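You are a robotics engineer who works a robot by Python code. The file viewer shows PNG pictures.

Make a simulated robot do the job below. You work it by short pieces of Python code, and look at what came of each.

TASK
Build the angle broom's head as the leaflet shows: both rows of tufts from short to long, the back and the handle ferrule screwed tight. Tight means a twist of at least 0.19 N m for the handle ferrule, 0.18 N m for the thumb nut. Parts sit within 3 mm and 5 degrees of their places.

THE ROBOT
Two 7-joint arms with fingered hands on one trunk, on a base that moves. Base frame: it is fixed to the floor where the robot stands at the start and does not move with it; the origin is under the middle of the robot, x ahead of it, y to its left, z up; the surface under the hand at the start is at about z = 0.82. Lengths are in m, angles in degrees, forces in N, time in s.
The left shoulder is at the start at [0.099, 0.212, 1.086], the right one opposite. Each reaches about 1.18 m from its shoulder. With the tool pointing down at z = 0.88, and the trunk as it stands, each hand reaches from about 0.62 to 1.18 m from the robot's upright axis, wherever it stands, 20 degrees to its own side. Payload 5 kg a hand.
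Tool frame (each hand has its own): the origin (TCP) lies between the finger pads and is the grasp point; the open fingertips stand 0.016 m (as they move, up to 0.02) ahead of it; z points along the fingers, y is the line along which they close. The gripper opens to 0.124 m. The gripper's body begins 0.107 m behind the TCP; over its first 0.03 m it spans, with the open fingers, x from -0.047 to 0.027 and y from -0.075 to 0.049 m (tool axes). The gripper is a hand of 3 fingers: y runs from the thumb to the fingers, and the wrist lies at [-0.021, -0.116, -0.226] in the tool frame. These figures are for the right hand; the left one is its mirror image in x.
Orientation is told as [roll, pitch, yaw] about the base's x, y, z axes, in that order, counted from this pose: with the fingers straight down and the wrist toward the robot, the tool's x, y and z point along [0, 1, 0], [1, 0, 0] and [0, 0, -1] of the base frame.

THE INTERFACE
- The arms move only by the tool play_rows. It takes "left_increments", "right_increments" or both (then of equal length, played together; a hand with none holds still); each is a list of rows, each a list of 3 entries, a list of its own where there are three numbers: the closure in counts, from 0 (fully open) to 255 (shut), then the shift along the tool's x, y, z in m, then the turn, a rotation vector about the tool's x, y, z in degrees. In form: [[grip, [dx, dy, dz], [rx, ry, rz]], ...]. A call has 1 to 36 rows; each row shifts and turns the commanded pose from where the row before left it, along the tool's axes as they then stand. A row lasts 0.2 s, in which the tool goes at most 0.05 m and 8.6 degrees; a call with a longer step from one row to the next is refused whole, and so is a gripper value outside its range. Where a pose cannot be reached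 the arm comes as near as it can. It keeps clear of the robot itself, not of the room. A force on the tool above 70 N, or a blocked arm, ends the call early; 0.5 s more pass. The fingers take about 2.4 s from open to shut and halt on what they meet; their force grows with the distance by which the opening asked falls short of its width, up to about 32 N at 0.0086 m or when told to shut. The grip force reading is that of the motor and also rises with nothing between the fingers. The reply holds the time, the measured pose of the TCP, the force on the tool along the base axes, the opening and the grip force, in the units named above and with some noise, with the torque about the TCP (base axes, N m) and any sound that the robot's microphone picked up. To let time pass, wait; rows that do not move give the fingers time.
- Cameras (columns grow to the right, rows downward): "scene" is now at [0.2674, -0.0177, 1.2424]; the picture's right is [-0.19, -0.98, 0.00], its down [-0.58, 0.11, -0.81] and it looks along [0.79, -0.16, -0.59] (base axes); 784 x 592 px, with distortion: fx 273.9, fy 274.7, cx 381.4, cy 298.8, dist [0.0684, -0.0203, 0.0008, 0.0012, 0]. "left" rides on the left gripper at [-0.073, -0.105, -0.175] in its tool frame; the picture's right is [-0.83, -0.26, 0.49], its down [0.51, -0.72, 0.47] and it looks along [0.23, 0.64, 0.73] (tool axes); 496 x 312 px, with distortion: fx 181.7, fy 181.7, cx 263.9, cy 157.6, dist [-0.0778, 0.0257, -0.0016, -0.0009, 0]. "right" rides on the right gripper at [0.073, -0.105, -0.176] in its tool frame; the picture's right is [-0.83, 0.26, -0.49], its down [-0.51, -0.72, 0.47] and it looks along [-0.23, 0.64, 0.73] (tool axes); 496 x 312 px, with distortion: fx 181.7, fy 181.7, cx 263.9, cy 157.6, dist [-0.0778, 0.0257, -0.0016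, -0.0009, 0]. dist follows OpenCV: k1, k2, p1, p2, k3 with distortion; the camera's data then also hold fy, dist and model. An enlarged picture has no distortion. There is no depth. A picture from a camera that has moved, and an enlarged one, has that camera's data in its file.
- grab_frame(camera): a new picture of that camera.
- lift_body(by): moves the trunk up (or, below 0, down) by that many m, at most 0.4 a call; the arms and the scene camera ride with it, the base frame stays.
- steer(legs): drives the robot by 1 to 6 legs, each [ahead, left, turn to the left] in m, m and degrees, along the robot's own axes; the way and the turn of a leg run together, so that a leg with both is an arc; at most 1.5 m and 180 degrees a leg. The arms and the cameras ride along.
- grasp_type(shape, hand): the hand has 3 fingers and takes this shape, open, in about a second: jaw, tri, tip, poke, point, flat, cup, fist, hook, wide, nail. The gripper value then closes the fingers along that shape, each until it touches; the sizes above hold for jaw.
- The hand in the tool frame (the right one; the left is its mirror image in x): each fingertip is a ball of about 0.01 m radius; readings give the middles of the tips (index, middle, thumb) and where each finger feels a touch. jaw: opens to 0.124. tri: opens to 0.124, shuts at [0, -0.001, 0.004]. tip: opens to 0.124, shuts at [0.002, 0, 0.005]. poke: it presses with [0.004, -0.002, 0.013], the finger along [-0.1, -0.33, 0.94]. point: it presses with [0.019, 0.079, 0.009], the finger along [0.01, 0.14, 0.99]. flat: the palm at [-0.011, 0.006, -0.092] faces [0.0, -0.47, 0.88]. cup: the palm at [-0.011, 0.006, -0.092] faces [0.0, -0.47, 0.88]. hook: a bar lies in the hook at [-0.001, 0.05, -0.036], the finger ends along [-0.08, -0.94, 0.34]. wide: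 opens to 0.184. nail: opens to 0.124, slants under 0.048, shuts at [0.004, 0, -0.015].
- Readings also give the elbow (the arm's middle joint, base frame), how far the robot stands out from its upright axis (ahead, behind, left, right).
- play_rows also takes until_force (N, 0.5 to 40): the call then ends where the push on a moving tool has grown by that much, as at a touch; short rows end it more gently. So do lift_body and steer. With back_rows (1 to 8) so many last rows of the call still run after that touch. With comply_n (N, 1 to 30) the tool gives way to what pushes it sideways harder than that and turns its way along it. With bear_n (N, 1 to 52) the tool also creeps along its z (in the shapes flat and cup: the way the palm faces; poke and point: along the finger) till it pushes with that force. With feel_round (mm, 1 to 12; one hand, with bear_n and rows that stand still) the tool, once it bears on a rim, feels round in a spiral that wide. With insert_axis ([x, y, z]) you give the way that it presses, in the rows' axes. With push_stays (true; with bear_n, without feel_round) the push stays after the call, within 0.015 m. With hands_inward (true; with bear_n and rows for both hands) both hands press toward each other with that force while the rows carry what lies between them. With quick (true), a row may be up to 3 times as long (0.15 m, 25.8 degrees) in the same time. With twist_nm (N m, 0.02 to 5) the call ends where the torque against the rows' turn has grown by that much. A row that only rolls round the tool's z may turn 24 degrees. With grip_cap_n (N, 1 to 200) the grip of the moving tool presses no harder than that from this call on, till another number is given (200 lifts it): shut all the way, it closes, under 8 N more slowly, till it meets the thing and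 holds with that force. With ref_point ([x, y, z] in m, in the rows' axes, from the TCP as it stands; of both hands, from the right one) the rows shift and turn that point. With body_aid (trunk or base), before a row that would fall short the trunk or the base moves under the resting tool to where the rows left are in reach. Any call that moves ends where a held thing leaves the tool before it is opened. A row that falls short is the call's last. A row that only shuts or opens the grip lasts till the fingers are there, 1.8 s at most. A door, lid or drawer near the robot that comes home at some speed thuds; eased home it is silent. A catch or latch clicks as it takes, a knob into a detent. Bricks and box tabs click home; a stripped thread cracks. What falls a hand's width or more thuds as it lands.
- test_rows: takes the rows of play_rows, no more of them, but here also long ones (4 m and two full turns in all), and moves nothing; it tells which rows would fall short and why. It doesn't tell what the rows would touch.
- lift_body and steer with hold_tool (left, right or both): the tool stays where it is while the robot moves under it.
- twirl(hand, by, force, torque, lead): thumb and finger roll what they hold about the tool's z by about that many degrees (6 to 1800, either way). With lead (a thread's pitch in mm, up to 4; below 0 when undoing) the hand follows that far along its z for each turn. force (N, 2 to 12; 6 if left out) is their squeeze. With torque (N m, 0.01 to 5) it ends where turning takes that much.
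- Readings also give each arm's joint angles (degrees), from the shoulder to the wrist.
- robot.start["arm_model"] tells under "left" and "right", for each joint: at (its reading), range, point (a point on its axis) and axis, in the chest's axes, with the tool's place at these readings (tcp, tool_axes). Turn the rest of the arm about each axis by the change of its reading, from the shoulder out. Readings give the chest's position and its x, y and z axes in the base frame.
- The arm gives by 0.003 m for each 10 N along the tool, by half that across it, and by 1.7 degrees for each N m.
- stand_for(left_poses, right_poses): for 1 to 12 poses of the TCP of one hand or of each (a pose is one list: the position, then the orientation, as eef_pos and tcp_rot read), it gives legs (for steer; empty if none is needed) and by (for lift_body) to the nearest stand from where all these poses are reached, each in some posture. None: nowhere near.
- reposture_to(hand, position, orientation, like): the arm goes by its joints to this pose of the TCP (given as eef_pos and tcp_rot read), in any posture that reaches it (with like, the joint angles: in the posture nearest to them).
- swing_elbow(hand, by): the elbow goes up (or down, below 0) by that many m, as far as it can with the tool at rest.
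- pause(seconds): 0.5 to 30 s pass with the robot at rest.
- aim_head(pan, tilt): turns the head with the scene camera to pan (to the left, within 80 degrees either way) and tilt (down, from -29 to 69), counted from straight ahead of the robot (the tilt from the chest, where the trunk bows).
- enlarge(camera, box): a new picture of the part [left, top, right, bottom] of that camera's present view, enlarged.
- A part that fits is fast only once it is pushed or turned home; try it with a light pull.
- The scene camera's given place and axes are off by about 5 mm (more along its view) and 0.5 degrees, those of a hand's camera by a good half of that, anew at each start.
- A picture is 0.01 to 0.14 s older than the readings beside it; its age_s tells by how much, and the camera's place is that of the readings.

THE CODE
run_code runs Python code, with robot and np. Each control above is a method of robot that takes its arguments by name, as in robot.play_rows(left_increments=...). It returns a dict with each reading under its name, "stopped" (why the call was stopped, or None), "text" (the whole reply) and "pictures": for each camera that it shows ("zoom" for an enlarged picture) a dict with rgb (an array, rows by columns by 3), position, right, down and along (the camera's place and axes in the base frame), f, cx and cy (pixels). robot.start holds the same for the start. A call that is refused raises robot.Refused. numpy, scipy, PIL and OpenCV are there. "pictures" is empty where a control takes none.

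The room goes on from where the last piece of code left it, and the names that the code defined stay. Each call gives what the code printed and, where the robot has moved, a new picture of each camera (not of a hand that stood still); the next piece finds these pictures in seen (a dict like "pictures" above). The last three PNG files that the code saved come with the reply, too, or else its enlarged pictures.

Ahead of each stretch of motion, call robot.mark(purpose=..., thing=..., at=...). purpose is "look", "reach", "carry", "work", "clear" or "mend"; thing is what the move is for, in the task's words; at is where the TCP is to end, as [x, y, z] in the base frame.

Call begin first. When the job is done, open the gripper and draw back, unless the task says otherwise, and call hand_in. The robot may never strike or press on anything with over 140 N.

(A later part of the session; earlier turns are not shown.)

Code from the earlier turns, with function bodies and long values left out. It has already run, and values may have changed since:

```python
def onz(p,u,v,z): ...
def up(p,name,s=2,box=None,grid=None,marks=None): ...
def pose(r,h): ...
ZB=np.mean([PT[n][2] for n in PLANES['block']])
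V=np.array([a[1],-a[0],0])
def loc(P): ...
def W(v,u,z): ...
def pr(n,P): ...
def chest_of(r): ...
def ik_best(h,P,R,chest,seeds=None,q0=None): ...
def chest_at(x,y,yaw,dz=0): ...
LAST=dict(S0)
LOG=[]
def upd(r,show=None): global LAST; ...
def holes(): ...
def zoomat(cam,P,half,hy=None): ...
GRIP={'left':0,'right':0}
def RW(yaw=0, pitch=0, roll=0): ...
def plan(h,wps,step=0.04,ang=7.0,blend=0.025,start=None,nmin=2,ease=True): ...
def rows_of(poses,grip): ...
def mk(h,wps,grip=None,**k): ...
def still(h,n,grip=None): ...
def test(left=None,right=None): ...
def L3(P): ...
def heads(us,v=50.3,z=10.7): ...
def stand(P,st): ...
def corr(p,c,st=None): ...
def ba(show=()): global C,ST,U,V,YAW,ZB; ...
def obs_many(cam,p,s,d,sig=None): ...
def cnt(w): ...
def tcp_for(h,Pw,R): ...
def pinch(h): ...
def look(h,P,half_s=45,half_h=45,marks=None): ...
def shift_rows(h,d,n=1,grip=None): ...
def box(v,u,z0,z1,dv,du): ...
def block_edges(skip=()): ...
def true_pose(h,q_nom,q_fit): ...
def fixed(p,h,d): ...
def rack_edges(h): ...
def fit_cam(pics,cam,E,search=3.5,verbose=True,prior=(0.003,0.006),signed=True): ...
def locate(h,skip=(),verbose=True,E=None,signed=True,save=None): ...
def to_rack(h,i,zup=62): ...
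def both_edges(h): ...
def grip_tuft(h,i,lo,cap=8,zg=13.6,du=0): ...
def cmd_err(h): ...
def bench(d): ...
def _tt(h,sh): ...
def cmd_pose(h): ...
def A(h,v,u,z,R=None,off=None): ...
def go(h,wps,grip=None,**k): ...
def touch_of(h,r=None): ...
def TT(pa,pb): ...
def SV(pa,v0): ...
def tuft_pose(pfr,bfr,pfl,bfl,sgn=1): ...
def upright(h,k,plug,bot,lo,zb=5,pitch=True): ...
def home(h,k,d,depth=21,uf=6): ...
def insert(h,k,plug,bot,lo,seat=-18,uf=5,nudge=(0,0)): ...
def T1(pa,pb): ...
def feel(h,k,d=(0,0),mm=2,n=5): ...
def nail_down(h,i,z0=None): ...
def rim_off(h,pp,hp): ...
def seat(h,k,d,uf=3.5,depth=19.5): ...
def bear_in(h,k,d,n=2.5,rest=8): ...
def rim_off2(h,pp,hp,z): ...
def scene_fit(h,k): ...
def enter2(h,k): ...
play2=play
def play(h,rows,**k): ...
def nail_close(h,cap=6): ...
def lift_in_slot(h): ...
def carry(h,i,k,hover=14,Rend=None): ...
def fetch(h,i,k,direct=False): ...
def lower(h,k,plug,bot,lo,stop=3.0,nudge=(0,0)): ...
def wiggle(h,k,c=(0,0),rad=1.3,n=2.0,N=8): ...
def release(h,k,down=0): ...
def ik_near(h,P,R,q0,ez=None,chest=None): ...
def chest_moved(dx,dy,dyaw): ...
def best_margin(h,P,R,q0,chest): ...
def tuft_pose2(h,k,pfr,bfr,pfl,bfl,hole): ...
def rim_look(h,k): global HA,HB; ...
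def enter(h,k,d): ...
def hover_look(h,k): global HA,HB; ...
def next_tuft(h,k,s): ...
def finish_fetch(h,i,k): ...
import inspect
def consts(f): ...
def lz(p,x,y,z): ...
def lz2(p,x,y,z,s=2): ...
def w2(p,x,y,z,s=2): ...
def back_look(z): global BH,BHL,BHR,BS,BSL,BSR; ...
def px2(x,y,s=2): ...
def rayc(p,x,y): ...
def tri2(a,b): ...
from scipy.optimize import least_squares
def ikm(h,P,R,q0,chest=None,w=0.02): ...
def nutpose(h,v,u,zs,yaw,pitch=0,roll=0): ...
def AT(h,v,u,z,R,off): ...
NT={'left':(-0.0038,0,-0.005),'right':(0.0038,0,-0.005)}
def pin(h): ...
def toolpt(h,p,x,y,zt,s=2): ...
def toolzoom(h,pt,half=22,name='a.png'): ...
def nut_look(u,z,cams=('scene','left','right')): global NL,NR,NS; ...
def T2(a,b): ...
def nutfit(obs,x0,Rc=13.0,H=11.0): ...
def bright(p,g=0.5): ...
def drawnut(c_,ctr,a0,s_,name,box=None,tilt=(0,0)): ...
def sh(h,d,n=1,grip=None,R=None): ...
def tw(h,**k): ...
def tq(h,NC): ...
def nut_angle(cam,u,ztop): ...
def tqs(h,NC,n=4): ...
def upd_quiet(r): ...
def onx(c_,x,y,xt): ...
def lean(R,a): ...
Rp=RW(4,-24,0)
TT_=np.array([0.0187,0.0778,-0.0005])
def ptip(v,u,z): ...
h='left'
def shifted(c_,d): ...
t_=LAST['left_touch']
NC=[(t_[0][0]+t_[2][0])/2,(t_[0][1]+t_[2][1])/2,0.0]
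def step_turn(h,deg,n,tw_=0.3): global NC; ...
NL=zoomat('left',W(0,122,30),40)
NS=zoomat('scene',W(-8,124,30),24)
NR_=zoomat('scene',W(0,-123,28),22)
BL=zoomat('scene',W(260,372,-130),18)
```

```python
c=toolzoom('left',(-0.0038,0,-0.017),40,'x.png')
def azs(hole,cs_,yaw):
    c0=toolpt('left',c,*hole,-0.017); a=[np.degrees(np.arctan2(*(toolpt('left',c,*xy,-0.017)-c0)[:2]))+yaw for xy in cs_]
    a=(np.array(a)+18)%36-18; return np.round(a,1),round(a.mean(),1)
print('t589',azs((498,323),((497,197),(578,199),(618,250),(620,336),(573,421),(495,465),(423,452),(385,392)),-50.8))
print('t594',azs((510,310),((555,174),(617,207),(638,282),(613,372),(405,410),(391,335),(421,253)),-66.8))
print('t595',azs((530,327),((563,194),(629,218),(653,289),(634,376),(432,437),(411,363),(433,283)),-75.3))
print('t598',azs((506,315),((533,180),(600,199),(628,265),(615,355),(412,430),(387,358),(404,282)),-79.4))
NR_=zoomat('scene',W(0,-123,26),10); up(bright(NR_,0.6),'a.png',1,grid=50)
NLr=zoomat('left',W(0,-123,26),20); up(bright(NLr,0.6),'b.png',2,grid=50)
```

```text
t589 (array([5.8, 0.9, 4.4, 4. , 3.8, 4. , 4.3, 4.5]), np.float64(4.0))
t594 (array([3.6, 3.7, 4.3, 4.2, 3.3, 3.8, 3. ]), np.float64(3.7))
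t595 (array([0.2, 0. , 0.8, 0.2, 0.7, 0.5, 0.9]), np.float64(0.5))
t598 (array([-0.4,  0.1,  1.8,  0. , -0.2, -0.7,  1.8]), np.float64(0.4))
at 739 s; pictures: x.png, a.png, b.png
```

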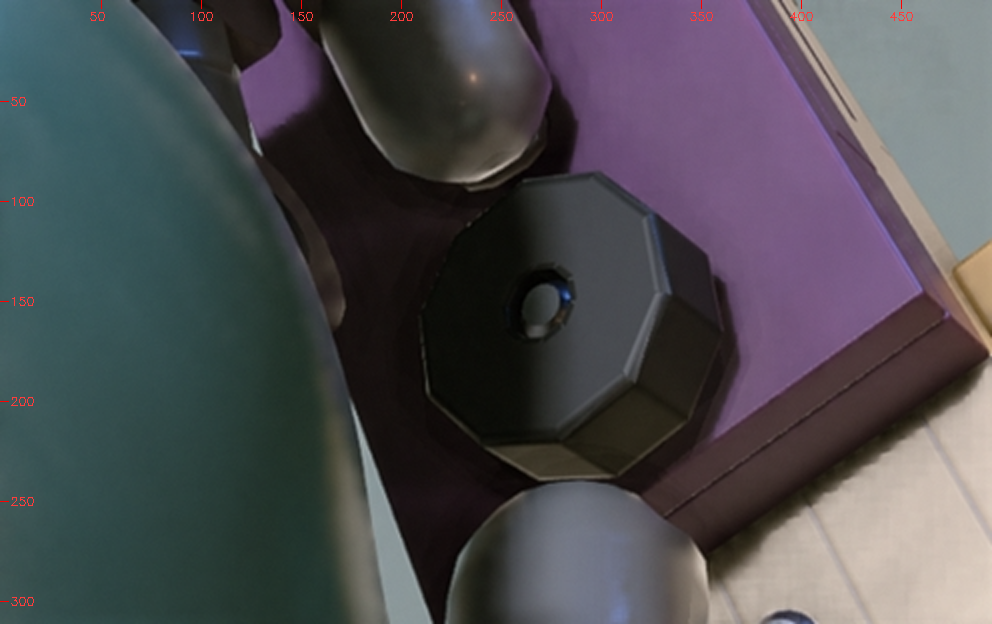

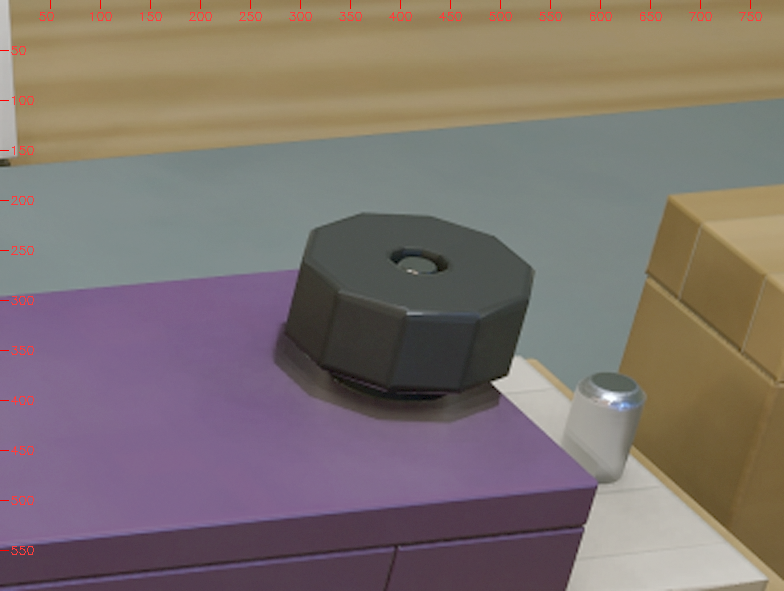

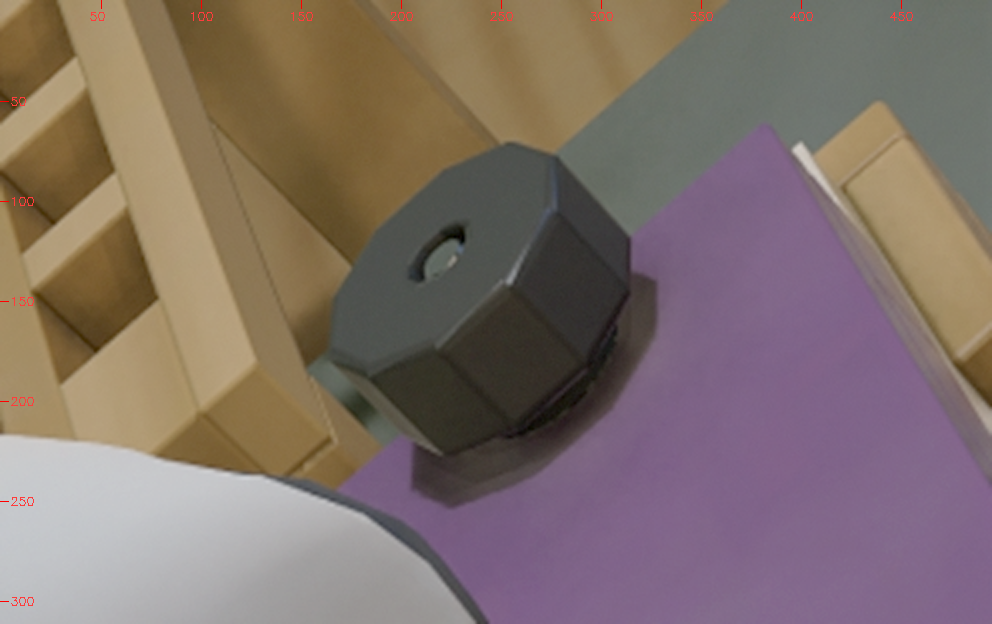

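```python
cs=corr(NR_,'scene'); cl=corr(NLr,'left')
def az_world(f,c_,hole,cs_,z):
    c0=f(c_,*hole,z); a=[np.degrees(np.arctan2(*(f(c_,*xy,z)-c0)[1::-1])) for xy in cs_]
    a=(np.array(a)+18)%36-18; return np.round(a,1),round(a.mean(),1)
def lzx(p,x,y,z): return loc(onz(p,x,y,ZB+z/1000.))
def lzx2(p,x,y,z): return loc(onz(p,*px2(x,y),ZB+z/1000.))
print(az_world(lzx,cs,(418,261),((337,291),(407,313),(479,315),(524,298),(534,271),(495,236),(431,216),(363,212),(314,229),(302,259)),31))
print(az_world(lzx2,cl,(437,253),((509,282),(441,348),(371,375),(331,359),(336,300),(383,228),(447,171),(511,142),(556,156),(554,209)),31))
```

```text
(array([ 3.5,  2.2,  0.6, -1.3, -3.7,  0.8,  0.4,  0.4,  3.4,  5.3]), np.float64(1.2))
(array([ 1.4,  5.9,  8.2,  9. ,  4.4,  0. , -1.3, -1.7, -4.5, -1.8]), np.float64(2.0))
at 739 s; pictures: none, as the robot has not moved
```

```python
h='right'
robot.mark(purpose='work',thing='right bumper',at=L3(ptip(74,-186.5,-128)))
st=cmd_pose(h)[:2]
poses=plan(h,[(ptip(24,-186,-128),Rp),(ptip(74,-186,-128),Rp)],start=st,step=0.005,blend=0.003,ease=False)
print(len(poses))
play(h,rows_of(poses,0),until_force=5)
Pm,Rm=pose(LAST,'right'); print('tip',loc(Pm+Rm@TT_))
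BN=zoomat('left',W(90,-187,-120),45); up(bright(BN,0.7),'a.png',2,grid=50)
BS=zoomat('scene',W(70,-187,-110),60); up(bright(BS,0.7),'b.png',1,grid=50)
```

```text
14
right loc [   4.2 -209.7 -158.4] rpy [  0.1 -23.9   3.7] F [1.0, 0.0, 0.0] M [-0.01, 0.01, -0.03] w 0.0002 gf 0.1 t 742.1
tip [  73.7327 -186.4587 -126.3717]
at 742 s; pictures: scene, right, a.png, b.png
```

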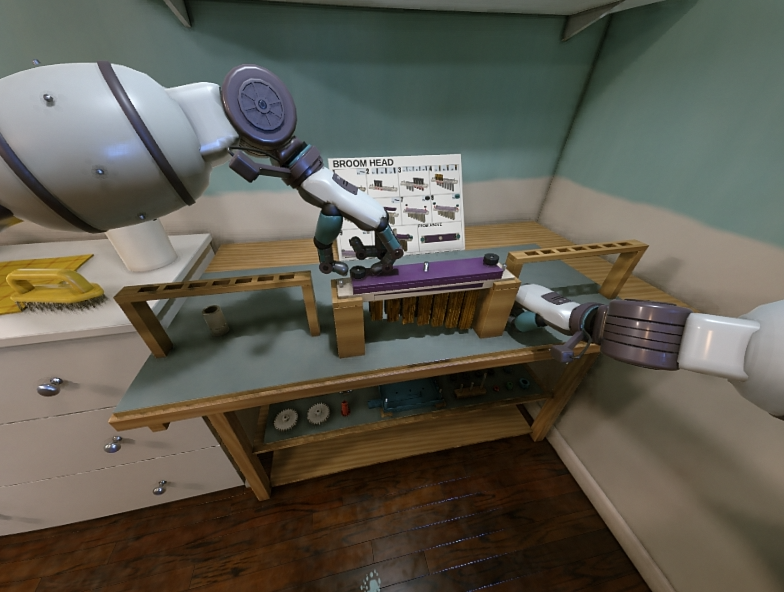

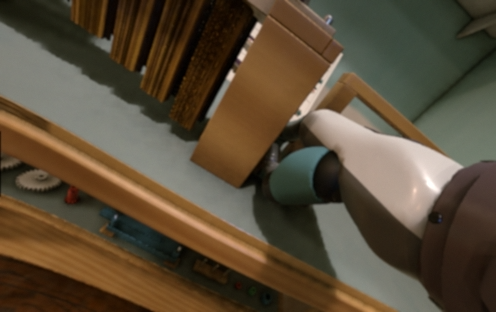

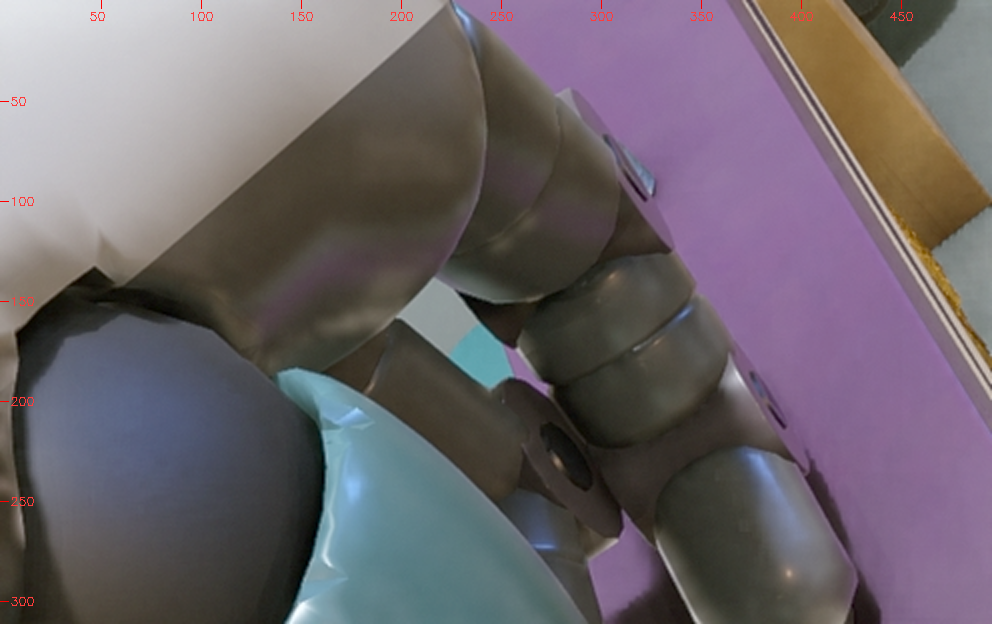

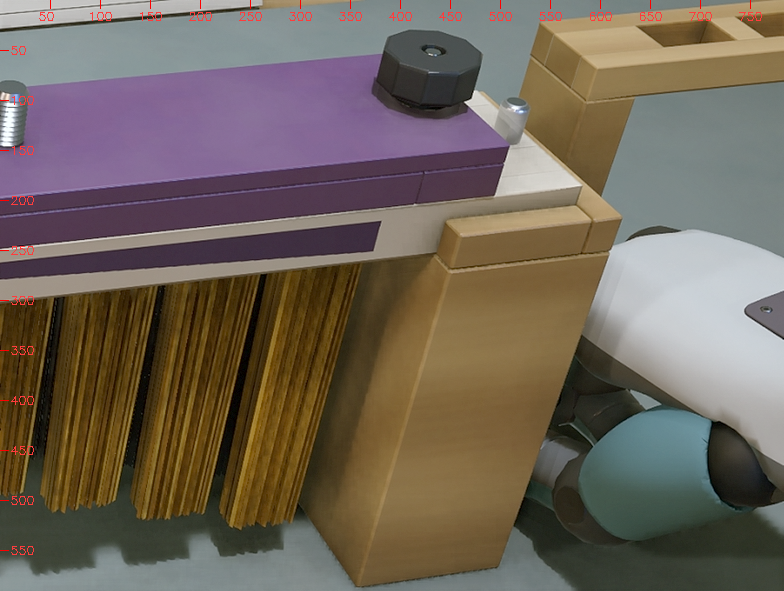

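```python
cl=corr(BN,'left'); print([lz2(cl,*xy,-124) for xy in ((450,360),(479,325),(495,375))])
strr=cmd_pose('right')[:2]; stl=cmd_pose('left')[:2]
Rq=RW(90,0,0); Rb0=RW(0,0,0)
pr_=plan('right',[(ptip(-12,-187,-122),Rp),(ptip(-25,-215,55),RW(15,-15,0)),(W(112,-185,45),Rq)],start=strr,step=0.03,ang=8,blend=0.02)
pl_=plan('left',[(stl[0]+[0,0,0.045],None),(W(215,330,30),RW(-15,0,0)),(A('left',258,371,-112,Rb0,NT['left']),Rb0)],start=stl,step=0.03,ang=7,blend=0.035)
rl=rows_of(pl_,cnt(41)); rr=rows_of(pr_,0)
print(len(rl),len(rr))
n_=max(len(rl),len(rr)); rl+=still('left',n_-len(rl),cnt(41)); rr+=still('right',n_-len(rr),0)
print(test(left=rl,right=rr))
for p_,r_ in pr_: print(np.round(loc(p_+r_@TT_)),end=' ')
print()
for p_,r_ in pl_: print(np.round(loc(p_)),end=' ')
```

```text
[array([ 112.5, -194.4, -124. ]), array([ 100.5, -198.6, -124. ]), array([ 101. , -176.2, -124. ])]
21 20
every row is in reach
left fingertips at the last pose, as now bent (base frame): [[0.867, 0.216, 0.869], [0.838, 0.237, 0.912], [0.811, 0.224, 0.871]]
right fingertips at the last pose, as now bent (base frame): [[0.615, -0.234, 1.015], [0.636, -0.324, 1.085], [0.606, -0.273, 1.048]]
[  74. -187. -128.] [  62. -187. -127.] [  33. -187. -125.] [   3. -188. -123.] [ -13. -190. -103.] [ -16. -192.  -76.] [ -18. -194.  -49.] [ -20. -196.  -21.] [ -23. -199.    6.] [ -25. -201.   33.] [ -15. -192.   43.] [  -0. -177.   44.] [  14. -164.   44.] [  27. -152.   44.] [  39. -141.   44.] [  50. -131.   44.] [  61. -123.   44.] [  72. -116.   44.] [  83. -111.   45.] [  90. -108.   45.] [  93. -107.   45.] 
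[  5. 118.  17.] [  5. 118.  29.] [ 11. 124.  55.] [ 24. 137.  59.] [ 31. 145.  58.] [ 49. 163.  55.] [ 67. 180.  52.] [ 84. 198.  50.] [102. 216.  47.] [119. 233.  44.] [137. 251.  42.] [154. 269.  39.] [172. 286.  37.] [189. 304.  34.] [201. 316.  30.] [215. 330.  19.] [225. 341.  -6.] [233. 350. -33.] [241. 358. -61.] [248. 367. -88.] [ 254.  373. -107.] [ 256.  375. -115.]
at 742 s; pictures: scene
```

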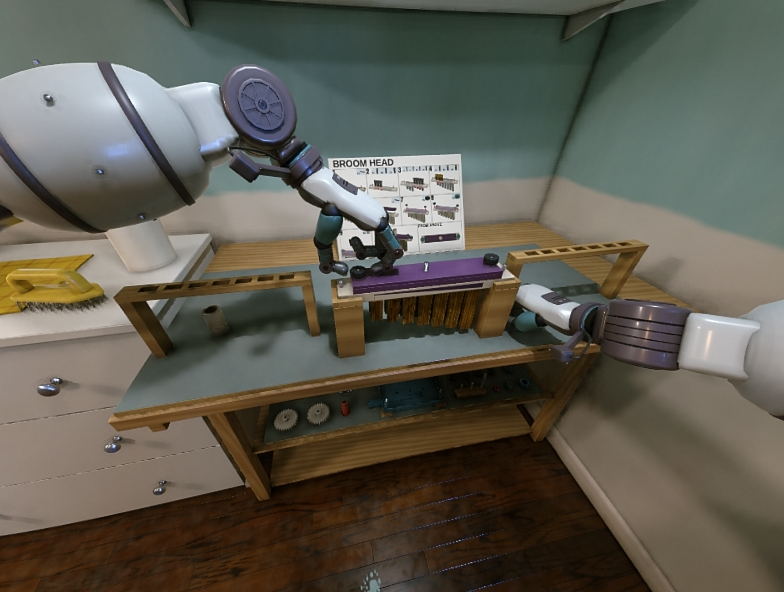

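```python
robot.mark(purpose='reach',thing='bumpers',at=L3(A('left',259.6,372,-140,Rb0,NT['left'])))
play2(left=rl,right=rr)
r=robot.grasp_type(shape='nail',hand='right'); upd(r,['right']); GRIP['right']=0
print(LAST['left_joint angles'],LAST['right_joint angles'],LAST['right_elbow'])
BLl=zoomat('left',W(259.6,372,-125),50); up(bright(BLl,0.7),'a.png',2,grid=50)
BRr=zoomat('right',W(98,-183,-125),60); up(bright(BRr,0.7),'b.png',2,grid=50)
```

```text
left loc [ 255.   375.4 -113.2] rpy [-0.3 -0.1 -0. ] F [-1.2, -0.3, 0.6] M [-0.02, 0.01, -0.01] w 0.0411 gf 0.0 t 746.7
right loc [ 109.9 -184.3   46. ] rpy [ 0.   0.  90.2] F [-0.6, 0.5, 0.9] M [0.01, -0.04, 0.0] w 0.0002 gf 0.1 t 746.7
right loc [ 110.4 -184.4   45.6] rpy [ 0.   0.  90.1] F [-0.4, 0.2, 0.3] M [0.01, -0.01, 0.01] w 0.109 gf 0.0 t 747.6
[134.0, 41.1, -102.7, 87.4, 66.3, -58.5, 55.7] [-25.7, 125.7, 64.0, 75.0, 141.6, -81.2, -75.0] [0.1884, -0.4747, 1.2173]
at 750 s; pictures: scene, right, left, a.png, b.png
```

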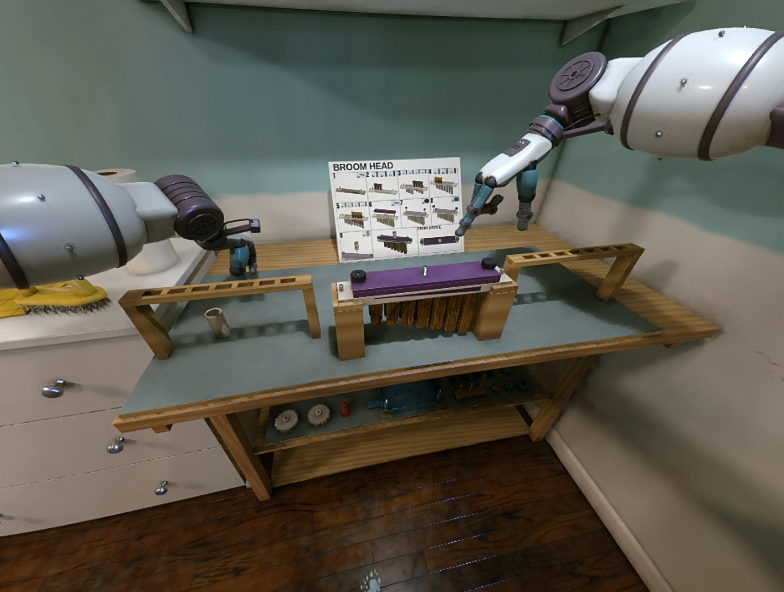

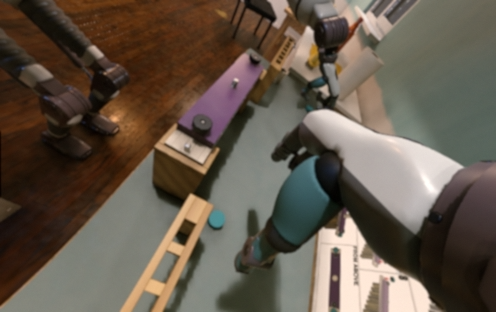

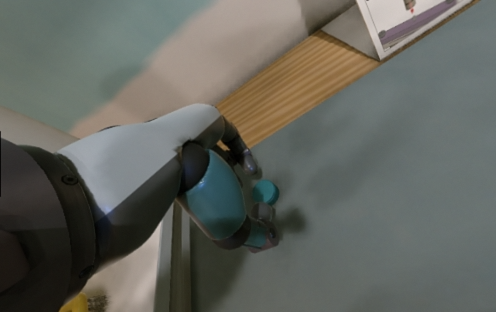

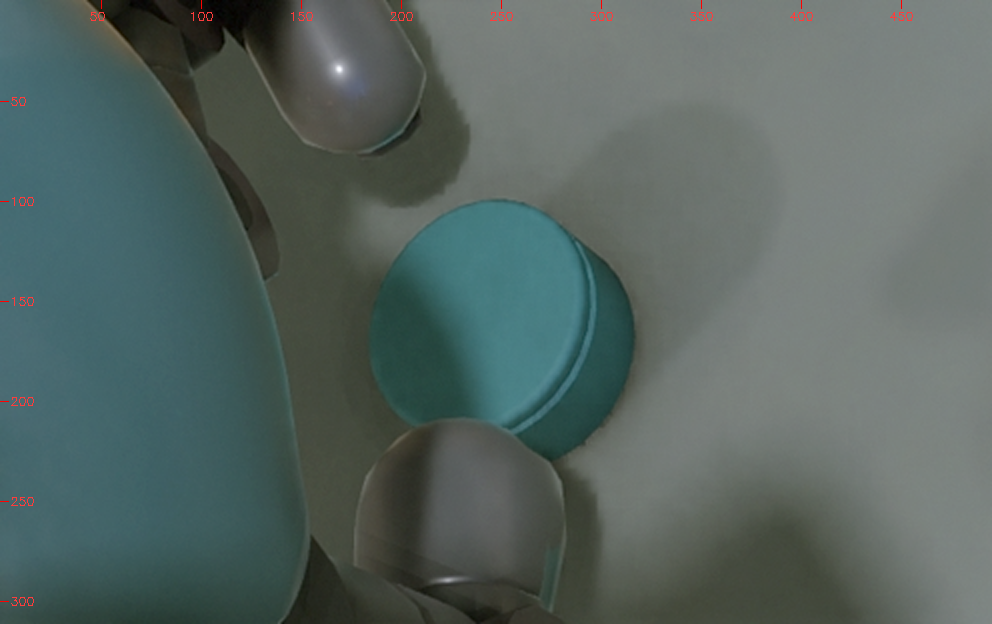

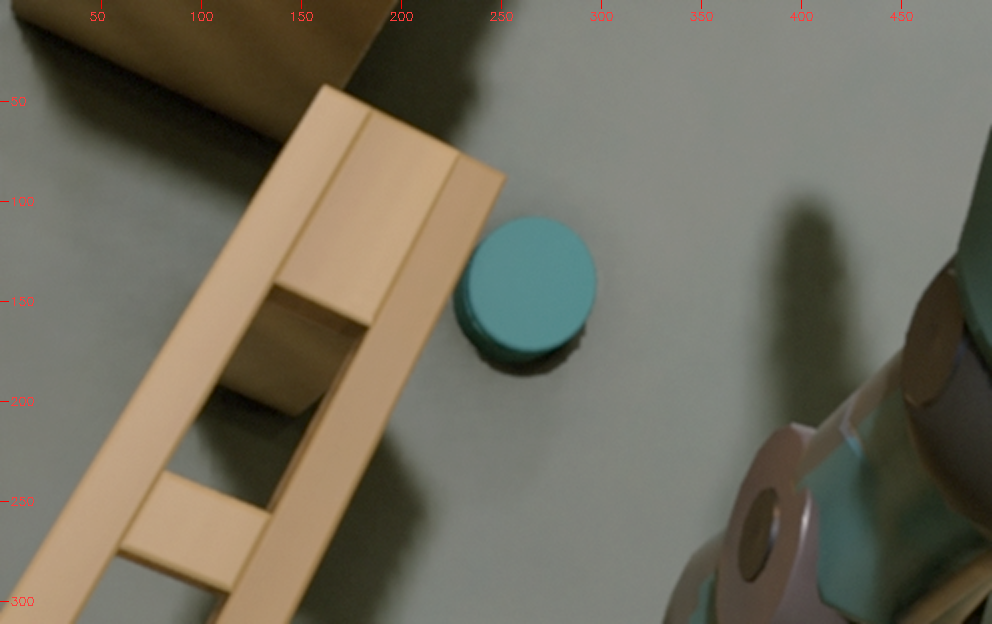

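```python
def circ(P):
    P=np.array(P)[:,:2]; M=np.c_[2*P,np.ones(len(P))]; s_=np.linalg.lstsq(M,(P**2).sum(1),rcond=None)[0]
    r_=np.sqrt(s_[2]+s_[0]**2+s_[1]**2); return np.round(s_[:2],2),round(r_,2),np.round(np.abs(np.linalg.norm(P-s_[:2],axis=1)-r_).max(),2)
cl=corr(BLl,'left'); cr=corr(BRr,'right')
Ltop=((500,199),(440,216),(392,268),(370,345),(385,398),(563,229),(588,290),(570,367),(520,417))
Lbot=((634,335),(612,412),(620,283),(570,453))
for z in (-124,-123,-122):
    print(z,circ([lzx2(cl,*xy,z) for xy in Ltop]))
print('bottom',[np.round(np.linalg.norm(lzx2(cl,*xy,-139)[:2]-circ([lzx2(cl,*q_,-123) for q_ in Ltop])[0]),1) for xy in Lbot])
Rtop=((537,217),(596,283),(528,352),(467,290),(483,240),(577,232),(578,330),(483,331))
print(circ([lzx2(cr,*xy,-124) for xy in Rtop]),'rack corner',lz2(cr,506,177,0),lz2(cr,324,84,0))
```

```text
-124 (array([260.38, 375.3 ]), np.float64(16.18), np.float64(0.32))
-123 (array([259.75, 374.89]), np.float64(16.09), np.float64(0.32))
-122 (array([259.12, 374.49]), np.float64(16.01), np.float64(0.32))
bottom [np.float64(14.8), np.float64(14.9), np.float64(15.2), np.float64(15.1)]
(array([  99.87, -176.23]), np.float64(16.03), np.float64(0.39)) rack corner [  65.6 -202.8    0. ] [  33.7 -202.4    0. ]
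at 750 s; pictures: none, as the robot has not moved
```

```python
strr=cmd_pose('right')[:2]; stl=cmd_pose('left')[:2]
def RD(h,v,u,z,R): return W(v,u,z)-R@np.array(NT[h])
pr_=plan('right',[(RD('right',106,-178,-60,Rq),Rq),(RD('right',101,-176.5,-117,Rq),Rq)],start=strr,step=0.02,blend=0.02)
pl_=plan('left',[(RD('left',260.6,375.5,-119,Rb0),Rb0),(RD('left',260.6,375.5,-134,Rb0),Rb0)],start=stl,step=0.004,blend=0.003)
rl=rows_of(pl_,cnt(41)); rr=rows_of(pr_,cnt(42))
n_=max(len(rl),len(rr)); rl+=still('left',n_-len(rl),cnt(41)); rr+=still('right',n_-len(rr),cnt(42))
print(n_,test(left=rl,right=rr))
play2(left=rl,right=rr)
print(pin('left'),pin('right'))
cL=toolzoom('left',(-0.0038,0,-0.014),45,'a.png'); up(bright(cL,0.7),'a.png',2,grid=50)
cR=toolzoom('right',(0.0038,0,0.0),50,'b.png'); up(bright(cR,0.7),'b.png',2,grid=50)
```

```text
11 every row is in reach
left fingertips at the last pose, as now bent (base frame): [[0.875, 0.219, 0.845], [0.842, 0.24, 0.888], [0.813, 0.228, 0.847]]
right fingertips at the last pose, as now bent (base frame): [[0.626, -0.233, 0.844], [0.629, -0.309, 0.905], [0.607, -0.375, 0.846]]
left loc [ 262.   379.8 -139.8] rpy [-0.3 -0.1 -0. ] F [0.4, -0.9, 0.3] M [0.02, -0.03, 0.01] w 0.0411 gf 0.0 t 757.5
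right loc [ 102.4 -175.3 -123.9] rpy [ 0.   0.  90.1] F [0.7, 0.9, -0.8] M [-0.02, 0.02, 0.02] w 0.042 gf 0.1 t 757.5
[ 262.0075  376.0406 -134.7589] [  98.6259 -175.2918 -118.8787]
at 758 s; pictures: scene, right, left, a.png, b.png
```

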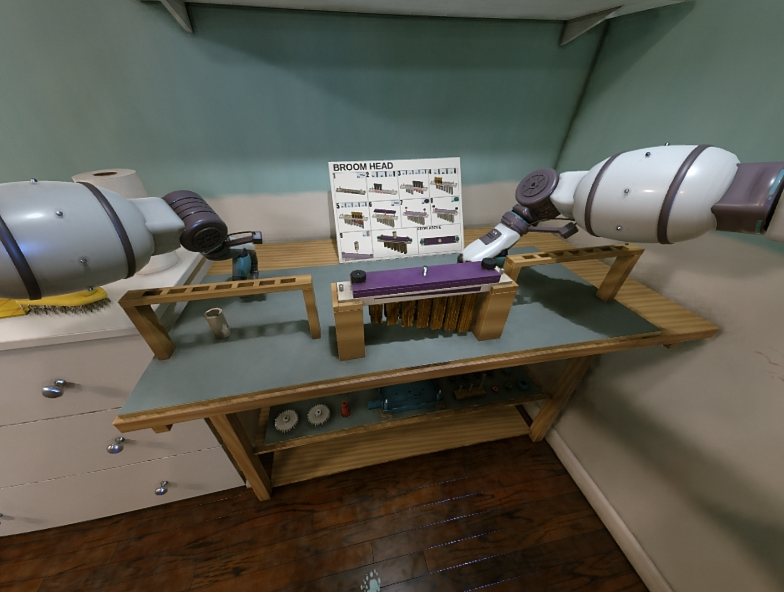

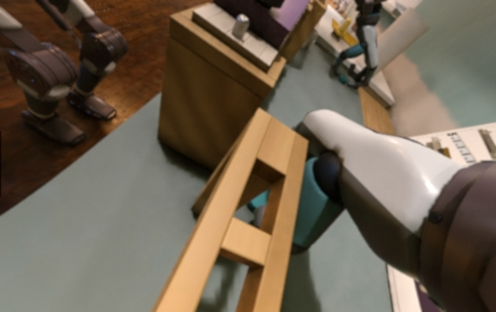

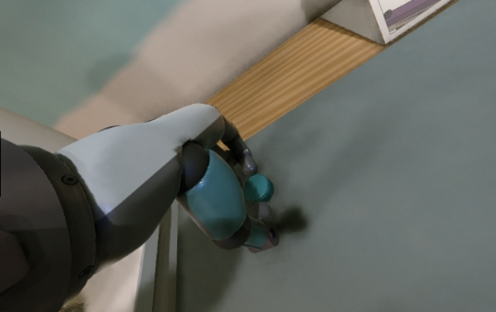

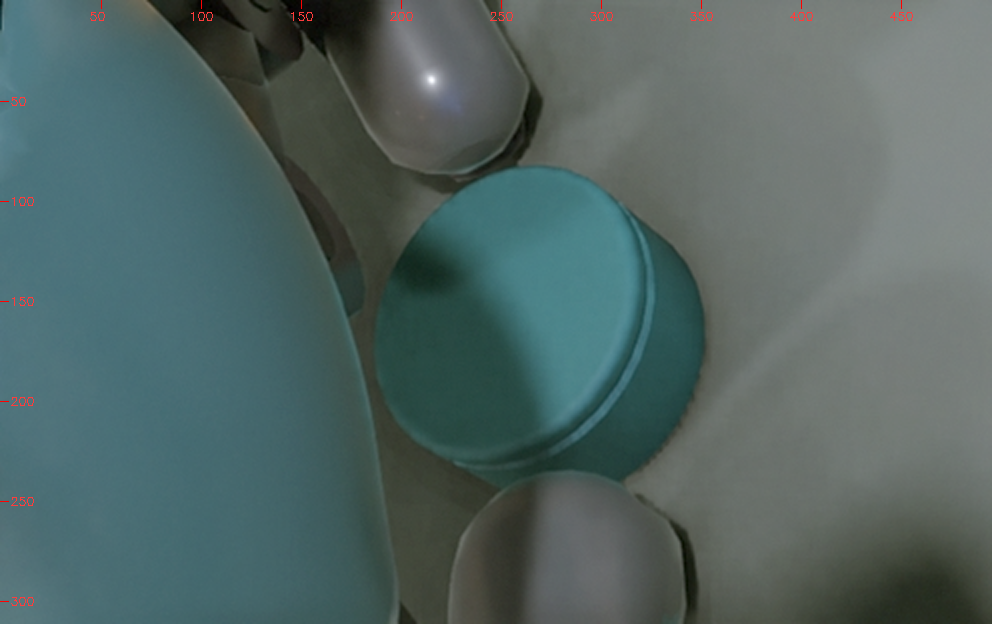

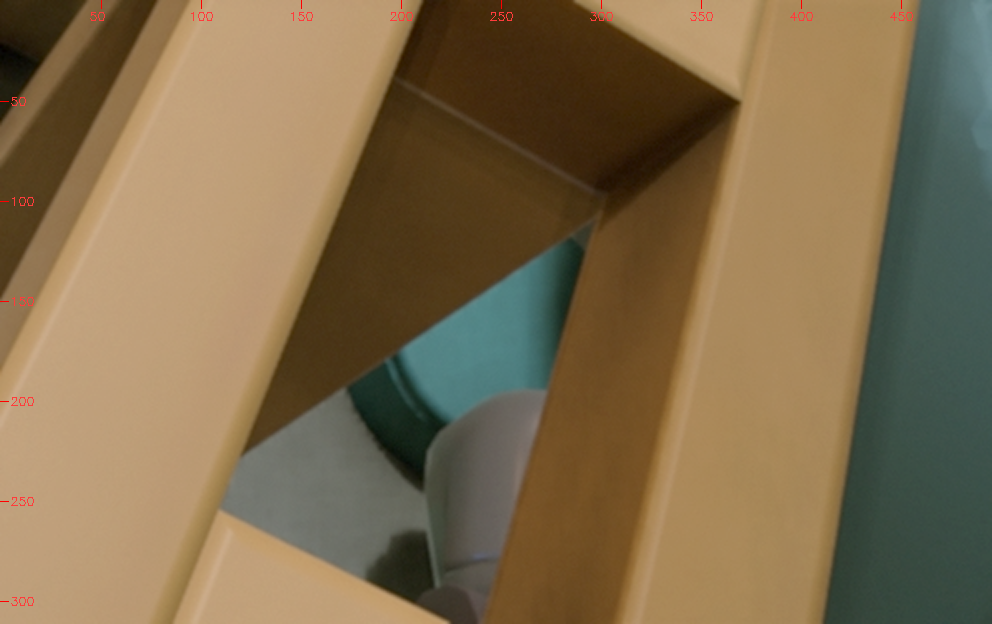

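```python
Ltop=((540,166),(460,195),(400,262),(375,345),(395,415),(445,455),(618,200),(645,275),(625,365),(570,428))
print('left',circ([toolpt('left',cL,*xy,-0.0165) for xy in Ltop]))
P_=np.array([lzx2(cR,*xy,-124)[:2] for xy in ((398,352),(418,394),(445,423),(570,238),(586,256))])
s_=least_squares(lambda c_:np.linalg.norm(P_-c_,axis=1)-16.1,[100,-176]); print('right',s_.x,np.round(s_.fun,1))
XL=zoomat('left',W(100,-176,-105),32); up(bright(XL,0.7),'a.png',2,grid=50)
XS=zoomat('scene',W(40,-270,20),45); up(bright(XS,0.7),'b.png',1,grid=50)
```

```text
left (array([-5.19, -1.54]), np.float64(16.26), np.float64(0.36))
right [ 100.8967 -176.9862] [ 0.  -0.2 -0.6 -0.3 -0.4]
at 758 s; pictures: a.png, b.png
```

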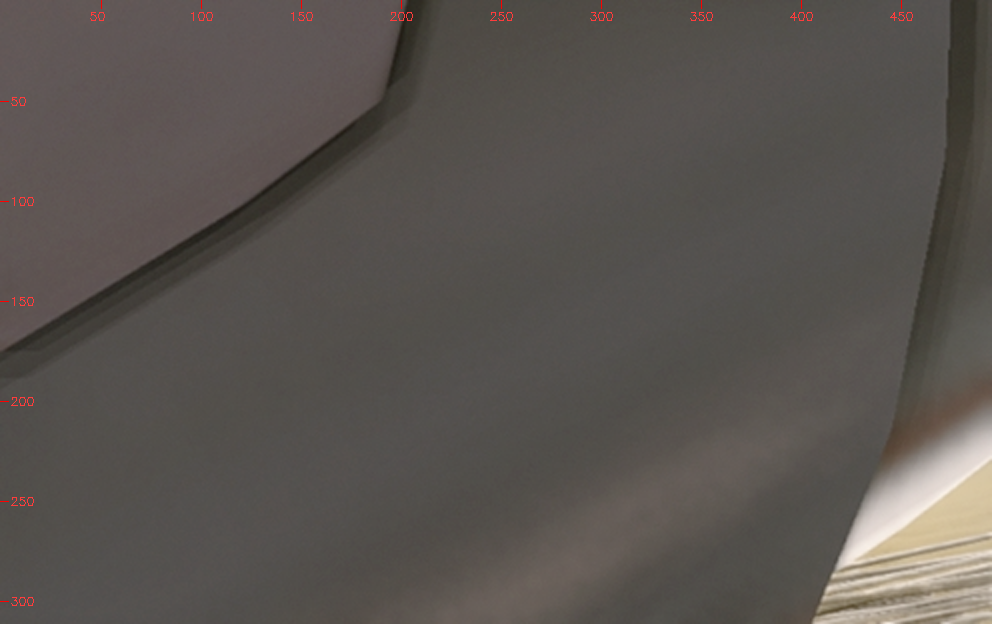

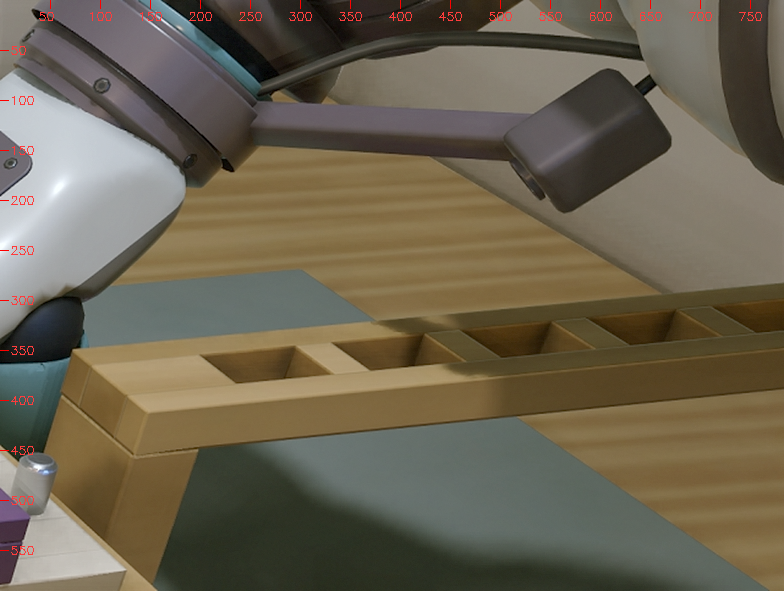

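```python
rr=sh('right',(1.6,-1.2,-5),1)+sh('right',(0,0,-11.5),3)
rl=[[GRIP['left'],[-0.0009/4,-0.0005/4,0.001/4],[0,0,0]]]*4
play2(left=rl,right=rr)
print(pin('left'),pin('right'))
cL=toolzoom('left',(-0.0038,0,-0.014),45,'a.png'); up(bright(cL,0.7),'a.png',2,grid=50)
cR=toolzoom('right',(0.0038,0,-0.014),50,'b.png'); up(bright(cR,0.7),'b.png',2,grid=50)
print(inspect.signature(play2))
```

```text
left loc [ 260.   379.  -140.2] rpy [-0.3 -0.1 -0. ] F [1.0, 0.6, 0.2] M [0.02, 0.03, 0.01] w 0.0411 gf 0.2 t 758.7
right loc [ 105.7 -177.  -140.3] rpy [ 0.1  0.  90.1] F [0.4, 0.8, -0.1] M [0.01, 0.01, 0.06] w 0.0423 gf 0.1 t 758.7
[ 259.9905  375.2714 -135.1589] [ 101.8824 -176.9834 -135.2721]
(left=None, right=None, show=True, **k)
at 759 s; pictures: scene, right, a.png, b.png
```

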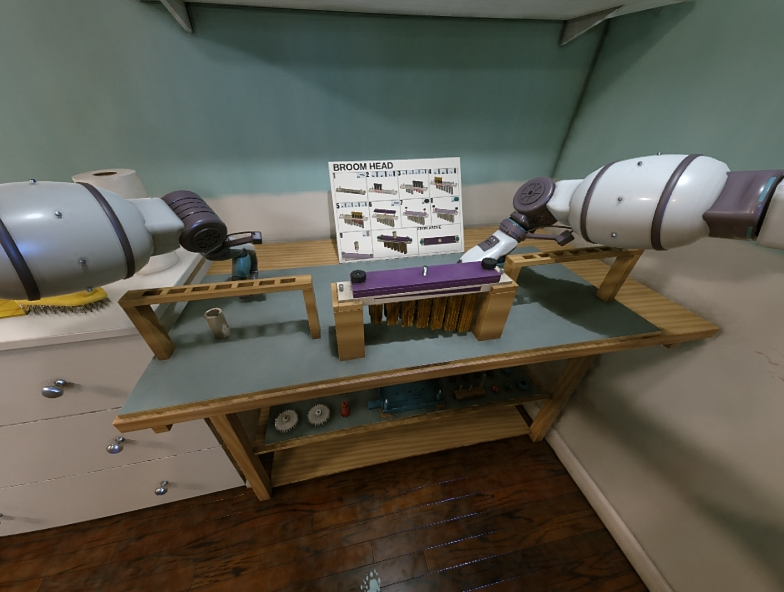

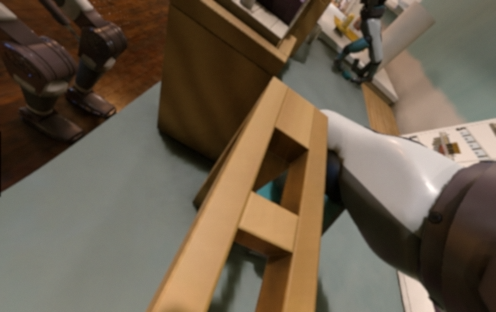

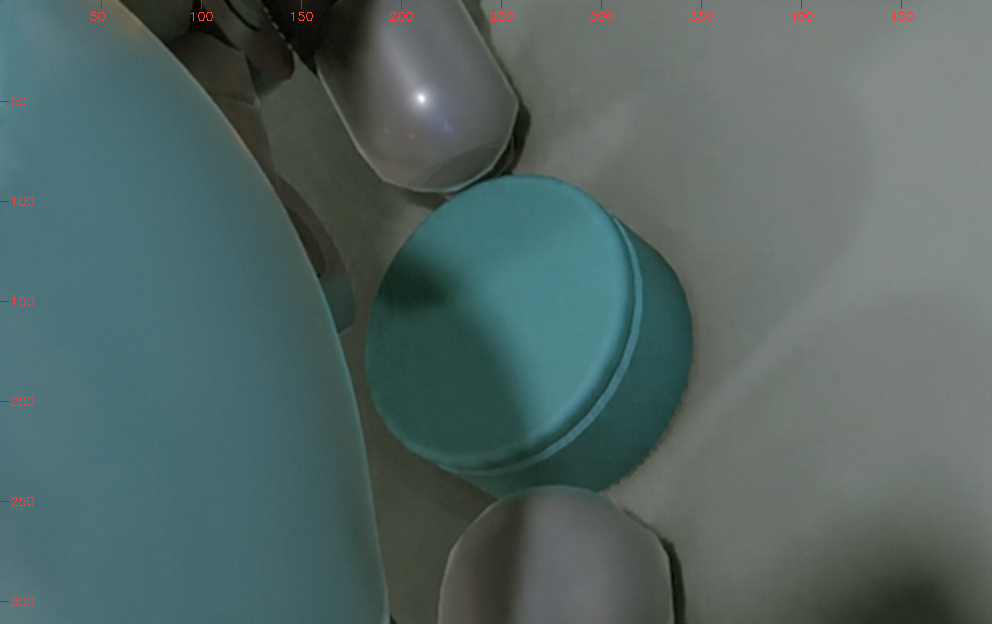

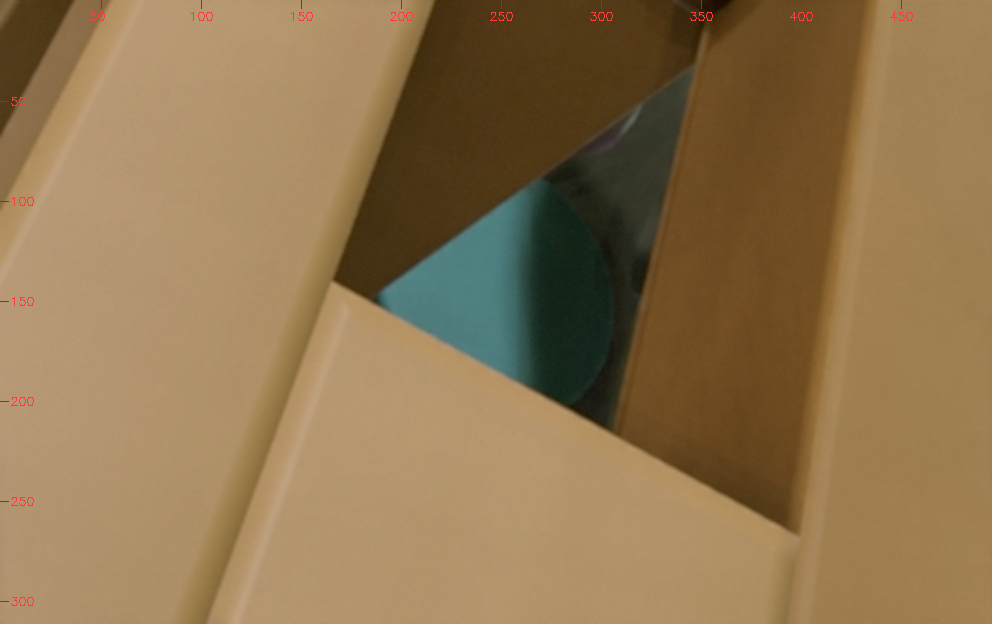

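```python
P_=np.array([toolpt('right',cR,*xy,-0.0163)[:2] for xy in ((541,179),(590,235),(612,310),(597,375),(568,405),(380,297))])
s_=least_squares(lambda c_:np.linalg.norm(P_-c_,axis=1)-16.1,[4,0]); print('right',s_.x,np.round(s_.fun,1))
Ltop=((525,175),(450,205),(390,272),(366,355),(385,420),(435,462),(608,210),(634,285),(612,375),(560,436))
print('left',circ([toolpt('left',cL,*xy,-0.0168) for xy in Ltop]))
ex=float(np.clip(s_.x[0]-4.2,-2,2))/1000
play2(left=[[GRIP['left'],[-0.0003,0,0.0015],[0,0,0]]]*2,right=[[GRIP['right'],[ex/2*0.8,0,0.0015],[0,0,0]]]*2,show=False)
play2(left=still('left',3,255),right=still('right',3,255),grip_cap_n=8)
for hh in ('left','right'): print(LAST.get(hh+'_touch'),LAST[hh+'_fingertips'])
```

```text
right [6.5095 1.6392] [-0.2 -0.2 -0.1 -0.1 -0.1 -0.5]
left (array([-4.75, -2.34]), np.float64(16.17), np.float64(0.33))
  > left_touch: [[-0.0073, 0.0261, -0.0044], -, -]
  > right_touch: [[0.0079, 0.0269, -0.0037], -, -]
left loc [ 259.3  378.8 -143.8] rpy [-0.3 -0.1 -0. ] F [-0.5, -0.7, 0.4] M [0.01, 0.02, 0.0] w 0.0259 gf 8.7 t 761.1
right loc [ 103.3 -175.9 -142.1] rpy [ 0.   0.  90.1] F [-0.8, -0.1, 0.5] M [-0.01, 0.05, 0.06] w 0.0261 gf 7.7 t 761.1
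  > left_mean force: [0.14, 0.06, 0.52]
  > left_touch: [[-0.0048, 0.0145, -0.0156], -, [-0.0035, -0.0155, -0.0184]]
  > right_mean force: [-0.06, -0.18, -0.1]
  > right_touch: [[0.0054, 0.0155, -0.0165], -, [0.0032, -0.0163, -0.0167]]
[[-0.0048, 0.0145, -0.0156], None, [-0.0035, -0.0155, -0.0184]] [[-0.0055, 0.022, -0.0145], [0.0133, -0.004, -0.0689], [-0.0026, -0.0246, -0.0164]]
[[0.0054, 0.0155, -0.0165], None, [0.0032, -0.0163, -0.0167]] [[0.0049, 0.0221, -0.0155], [-0.014, -0.0043, -0.0676], [0.0027, -0.025, -0.0169]]
at 761 s; pictures: scene, right, left
```

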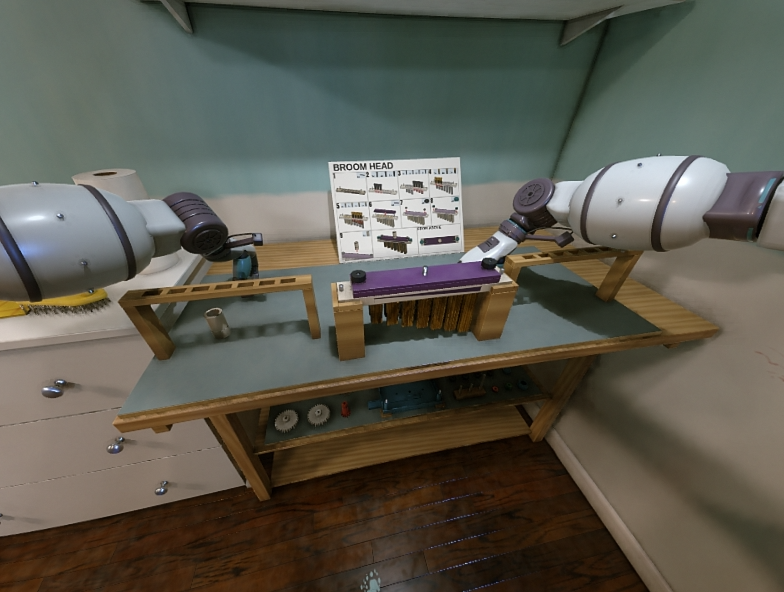

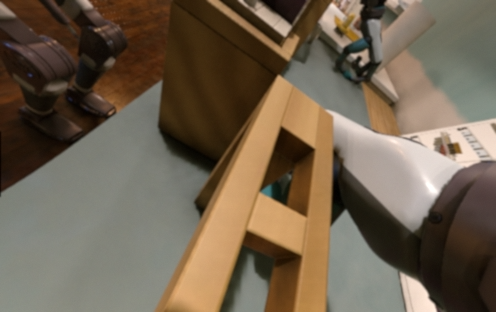

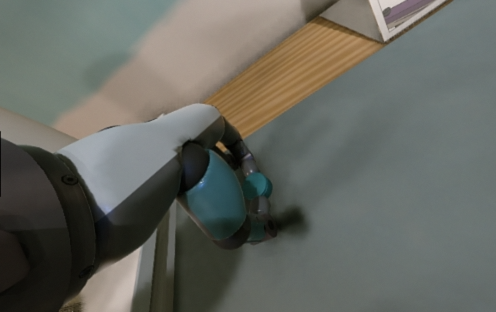

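```python
robot.mark(purpose='carry',thing='bumpers',at=L3(W(1,157,-3)))
BT={'left':np.array([-0.0042,-0.001,-0.0045]),'right':np.array([0.0043,-0.001,-0.003])}
strr=cmd_pose('right')[:2]; stl=cmd_pose('left')[:2]
pr_=plan('right',[(strr[0]+[0,0,0.17]+0.006*V,Rq),(W(70,-178,52),RW(40,0,0)),(W(16,-158,40)-Rb0@BT['right'],Rb0)],start=strr,step=0.028,ang=7.5,blend=0.02)
pl_=plan('left',[(W(245,360,30),Rb0),(W(70,200,50),Rb0),(W(16,158,40)-Rb0@BT['left'],Rb0)],start=stl,step=0.028,blend=0.035)
rl=rows_of(pl_,255); rr=rows_of(pr_,255)
n_=max(len(rl),len(rr))+1; rl+=still('left',n_-len(rl),255); rr+=still('right',n_-len(rr),255)
print(n_,test(left=rl,right=rr))
for p_,r_ in pr_: print(np.round(loc(p_)),end=' ')
print()
for p_,r_ in pl_: print(np.round(loc(p_)),end=' ')
play2(left=rl,right=rr)
print(LAST['left_joint angles'],LAST['right_joint angles'])
PL=zoomat('left',W(-3,140,25),60); up(bright(PL,0.7),'a.png',2,grid=50)
PR=zoomat('right',W(-3,-140,25),60); up(bright(PR,0.7),'b.png',2,grid=50)
```

```text
21 every row is in reach
left fingertips at the last pose, as now bent (base frame): [[0.596, 0.035, 1.02], [0.573, 0.056, 1.075], [0.55, 0.043, 1.022]]
right fingertips at the last pose, as now bent (base frame): [[0.556, -0.276, 1.022], [0.528, -0.291, 1.075], [0.509, -0.272, 1.023]]
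[ 103. -177. -142.] [ 103. -177. -132.] [ 104. -177. -105.] [ 105. -177.  -78.] [ 106. -177.  -51.] [ 107. -177.  -24.] [ 108. -177.    3.] [ 107. -177.   20.] [ 103. -177.   28.] [  96. -178.   35.] [  89. -178.   40.] [  83. -178.   43.] [  77. -177.   46.] [  71. -177.   48.] [  63. -175.   48.] [  55. -173.   48.] [  46. -171.   45.] [  36. -168.   42.] [  27. -165.   40.] [  20. -163.   38.] [  17. -162.   37.] 
[ 260.  378. -143.] [ 259.  377. -132.] [ 257.  374. -106.] [254. 371. -79.] [252. 369. -52.] [250. 366. -26.] [247. 363.   1.] [238. 354.  24.] [219. 337.  33.] [200. 318.  35.] [180. 300.  37.] [160. 282.  40.] [140. 264.  42.] [120. 246.  44.] [101. 228.  47.] [ 81. 210.  48.] [ 60. 193.  46.] [ 38. 177.  41.] [ 23. 167.  37.] [ 17. 162.  36.] left loc [ 17.  160.3  34.9] rpy [0.1 0.1 0.1] F [0.7, 0.5, 0.2] M [0.01, -0.01, -0.01] w 0.0258 gf 8.5 t 765.7
right loc [  18.3 -162.    36.4] rpy [-0.3 -0.3  0.1] F [-0.2, 0.1, -0.1] M [-0.01, -0.03, 0.01] w 0.0262 gf 8.1 t 765.7
  > left_touch: [[-0.0057, 0.0146, -0.0166], -, [-0.0037, -0.0154, -0.0187]]
  > right_touch: [[0.0057, 0.0155, -0.0165], -, [0.004, -0.0167, -0.0179]]
[149.1, 31.7, -96.9, 116.9, 72.9, -82.9, 87.0] [5.8, 113.6, 39.1, 120.0, 82.1, -59.8, 51.6]
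at 766 s; pictures: scene, right, left, a.png, b.png
```

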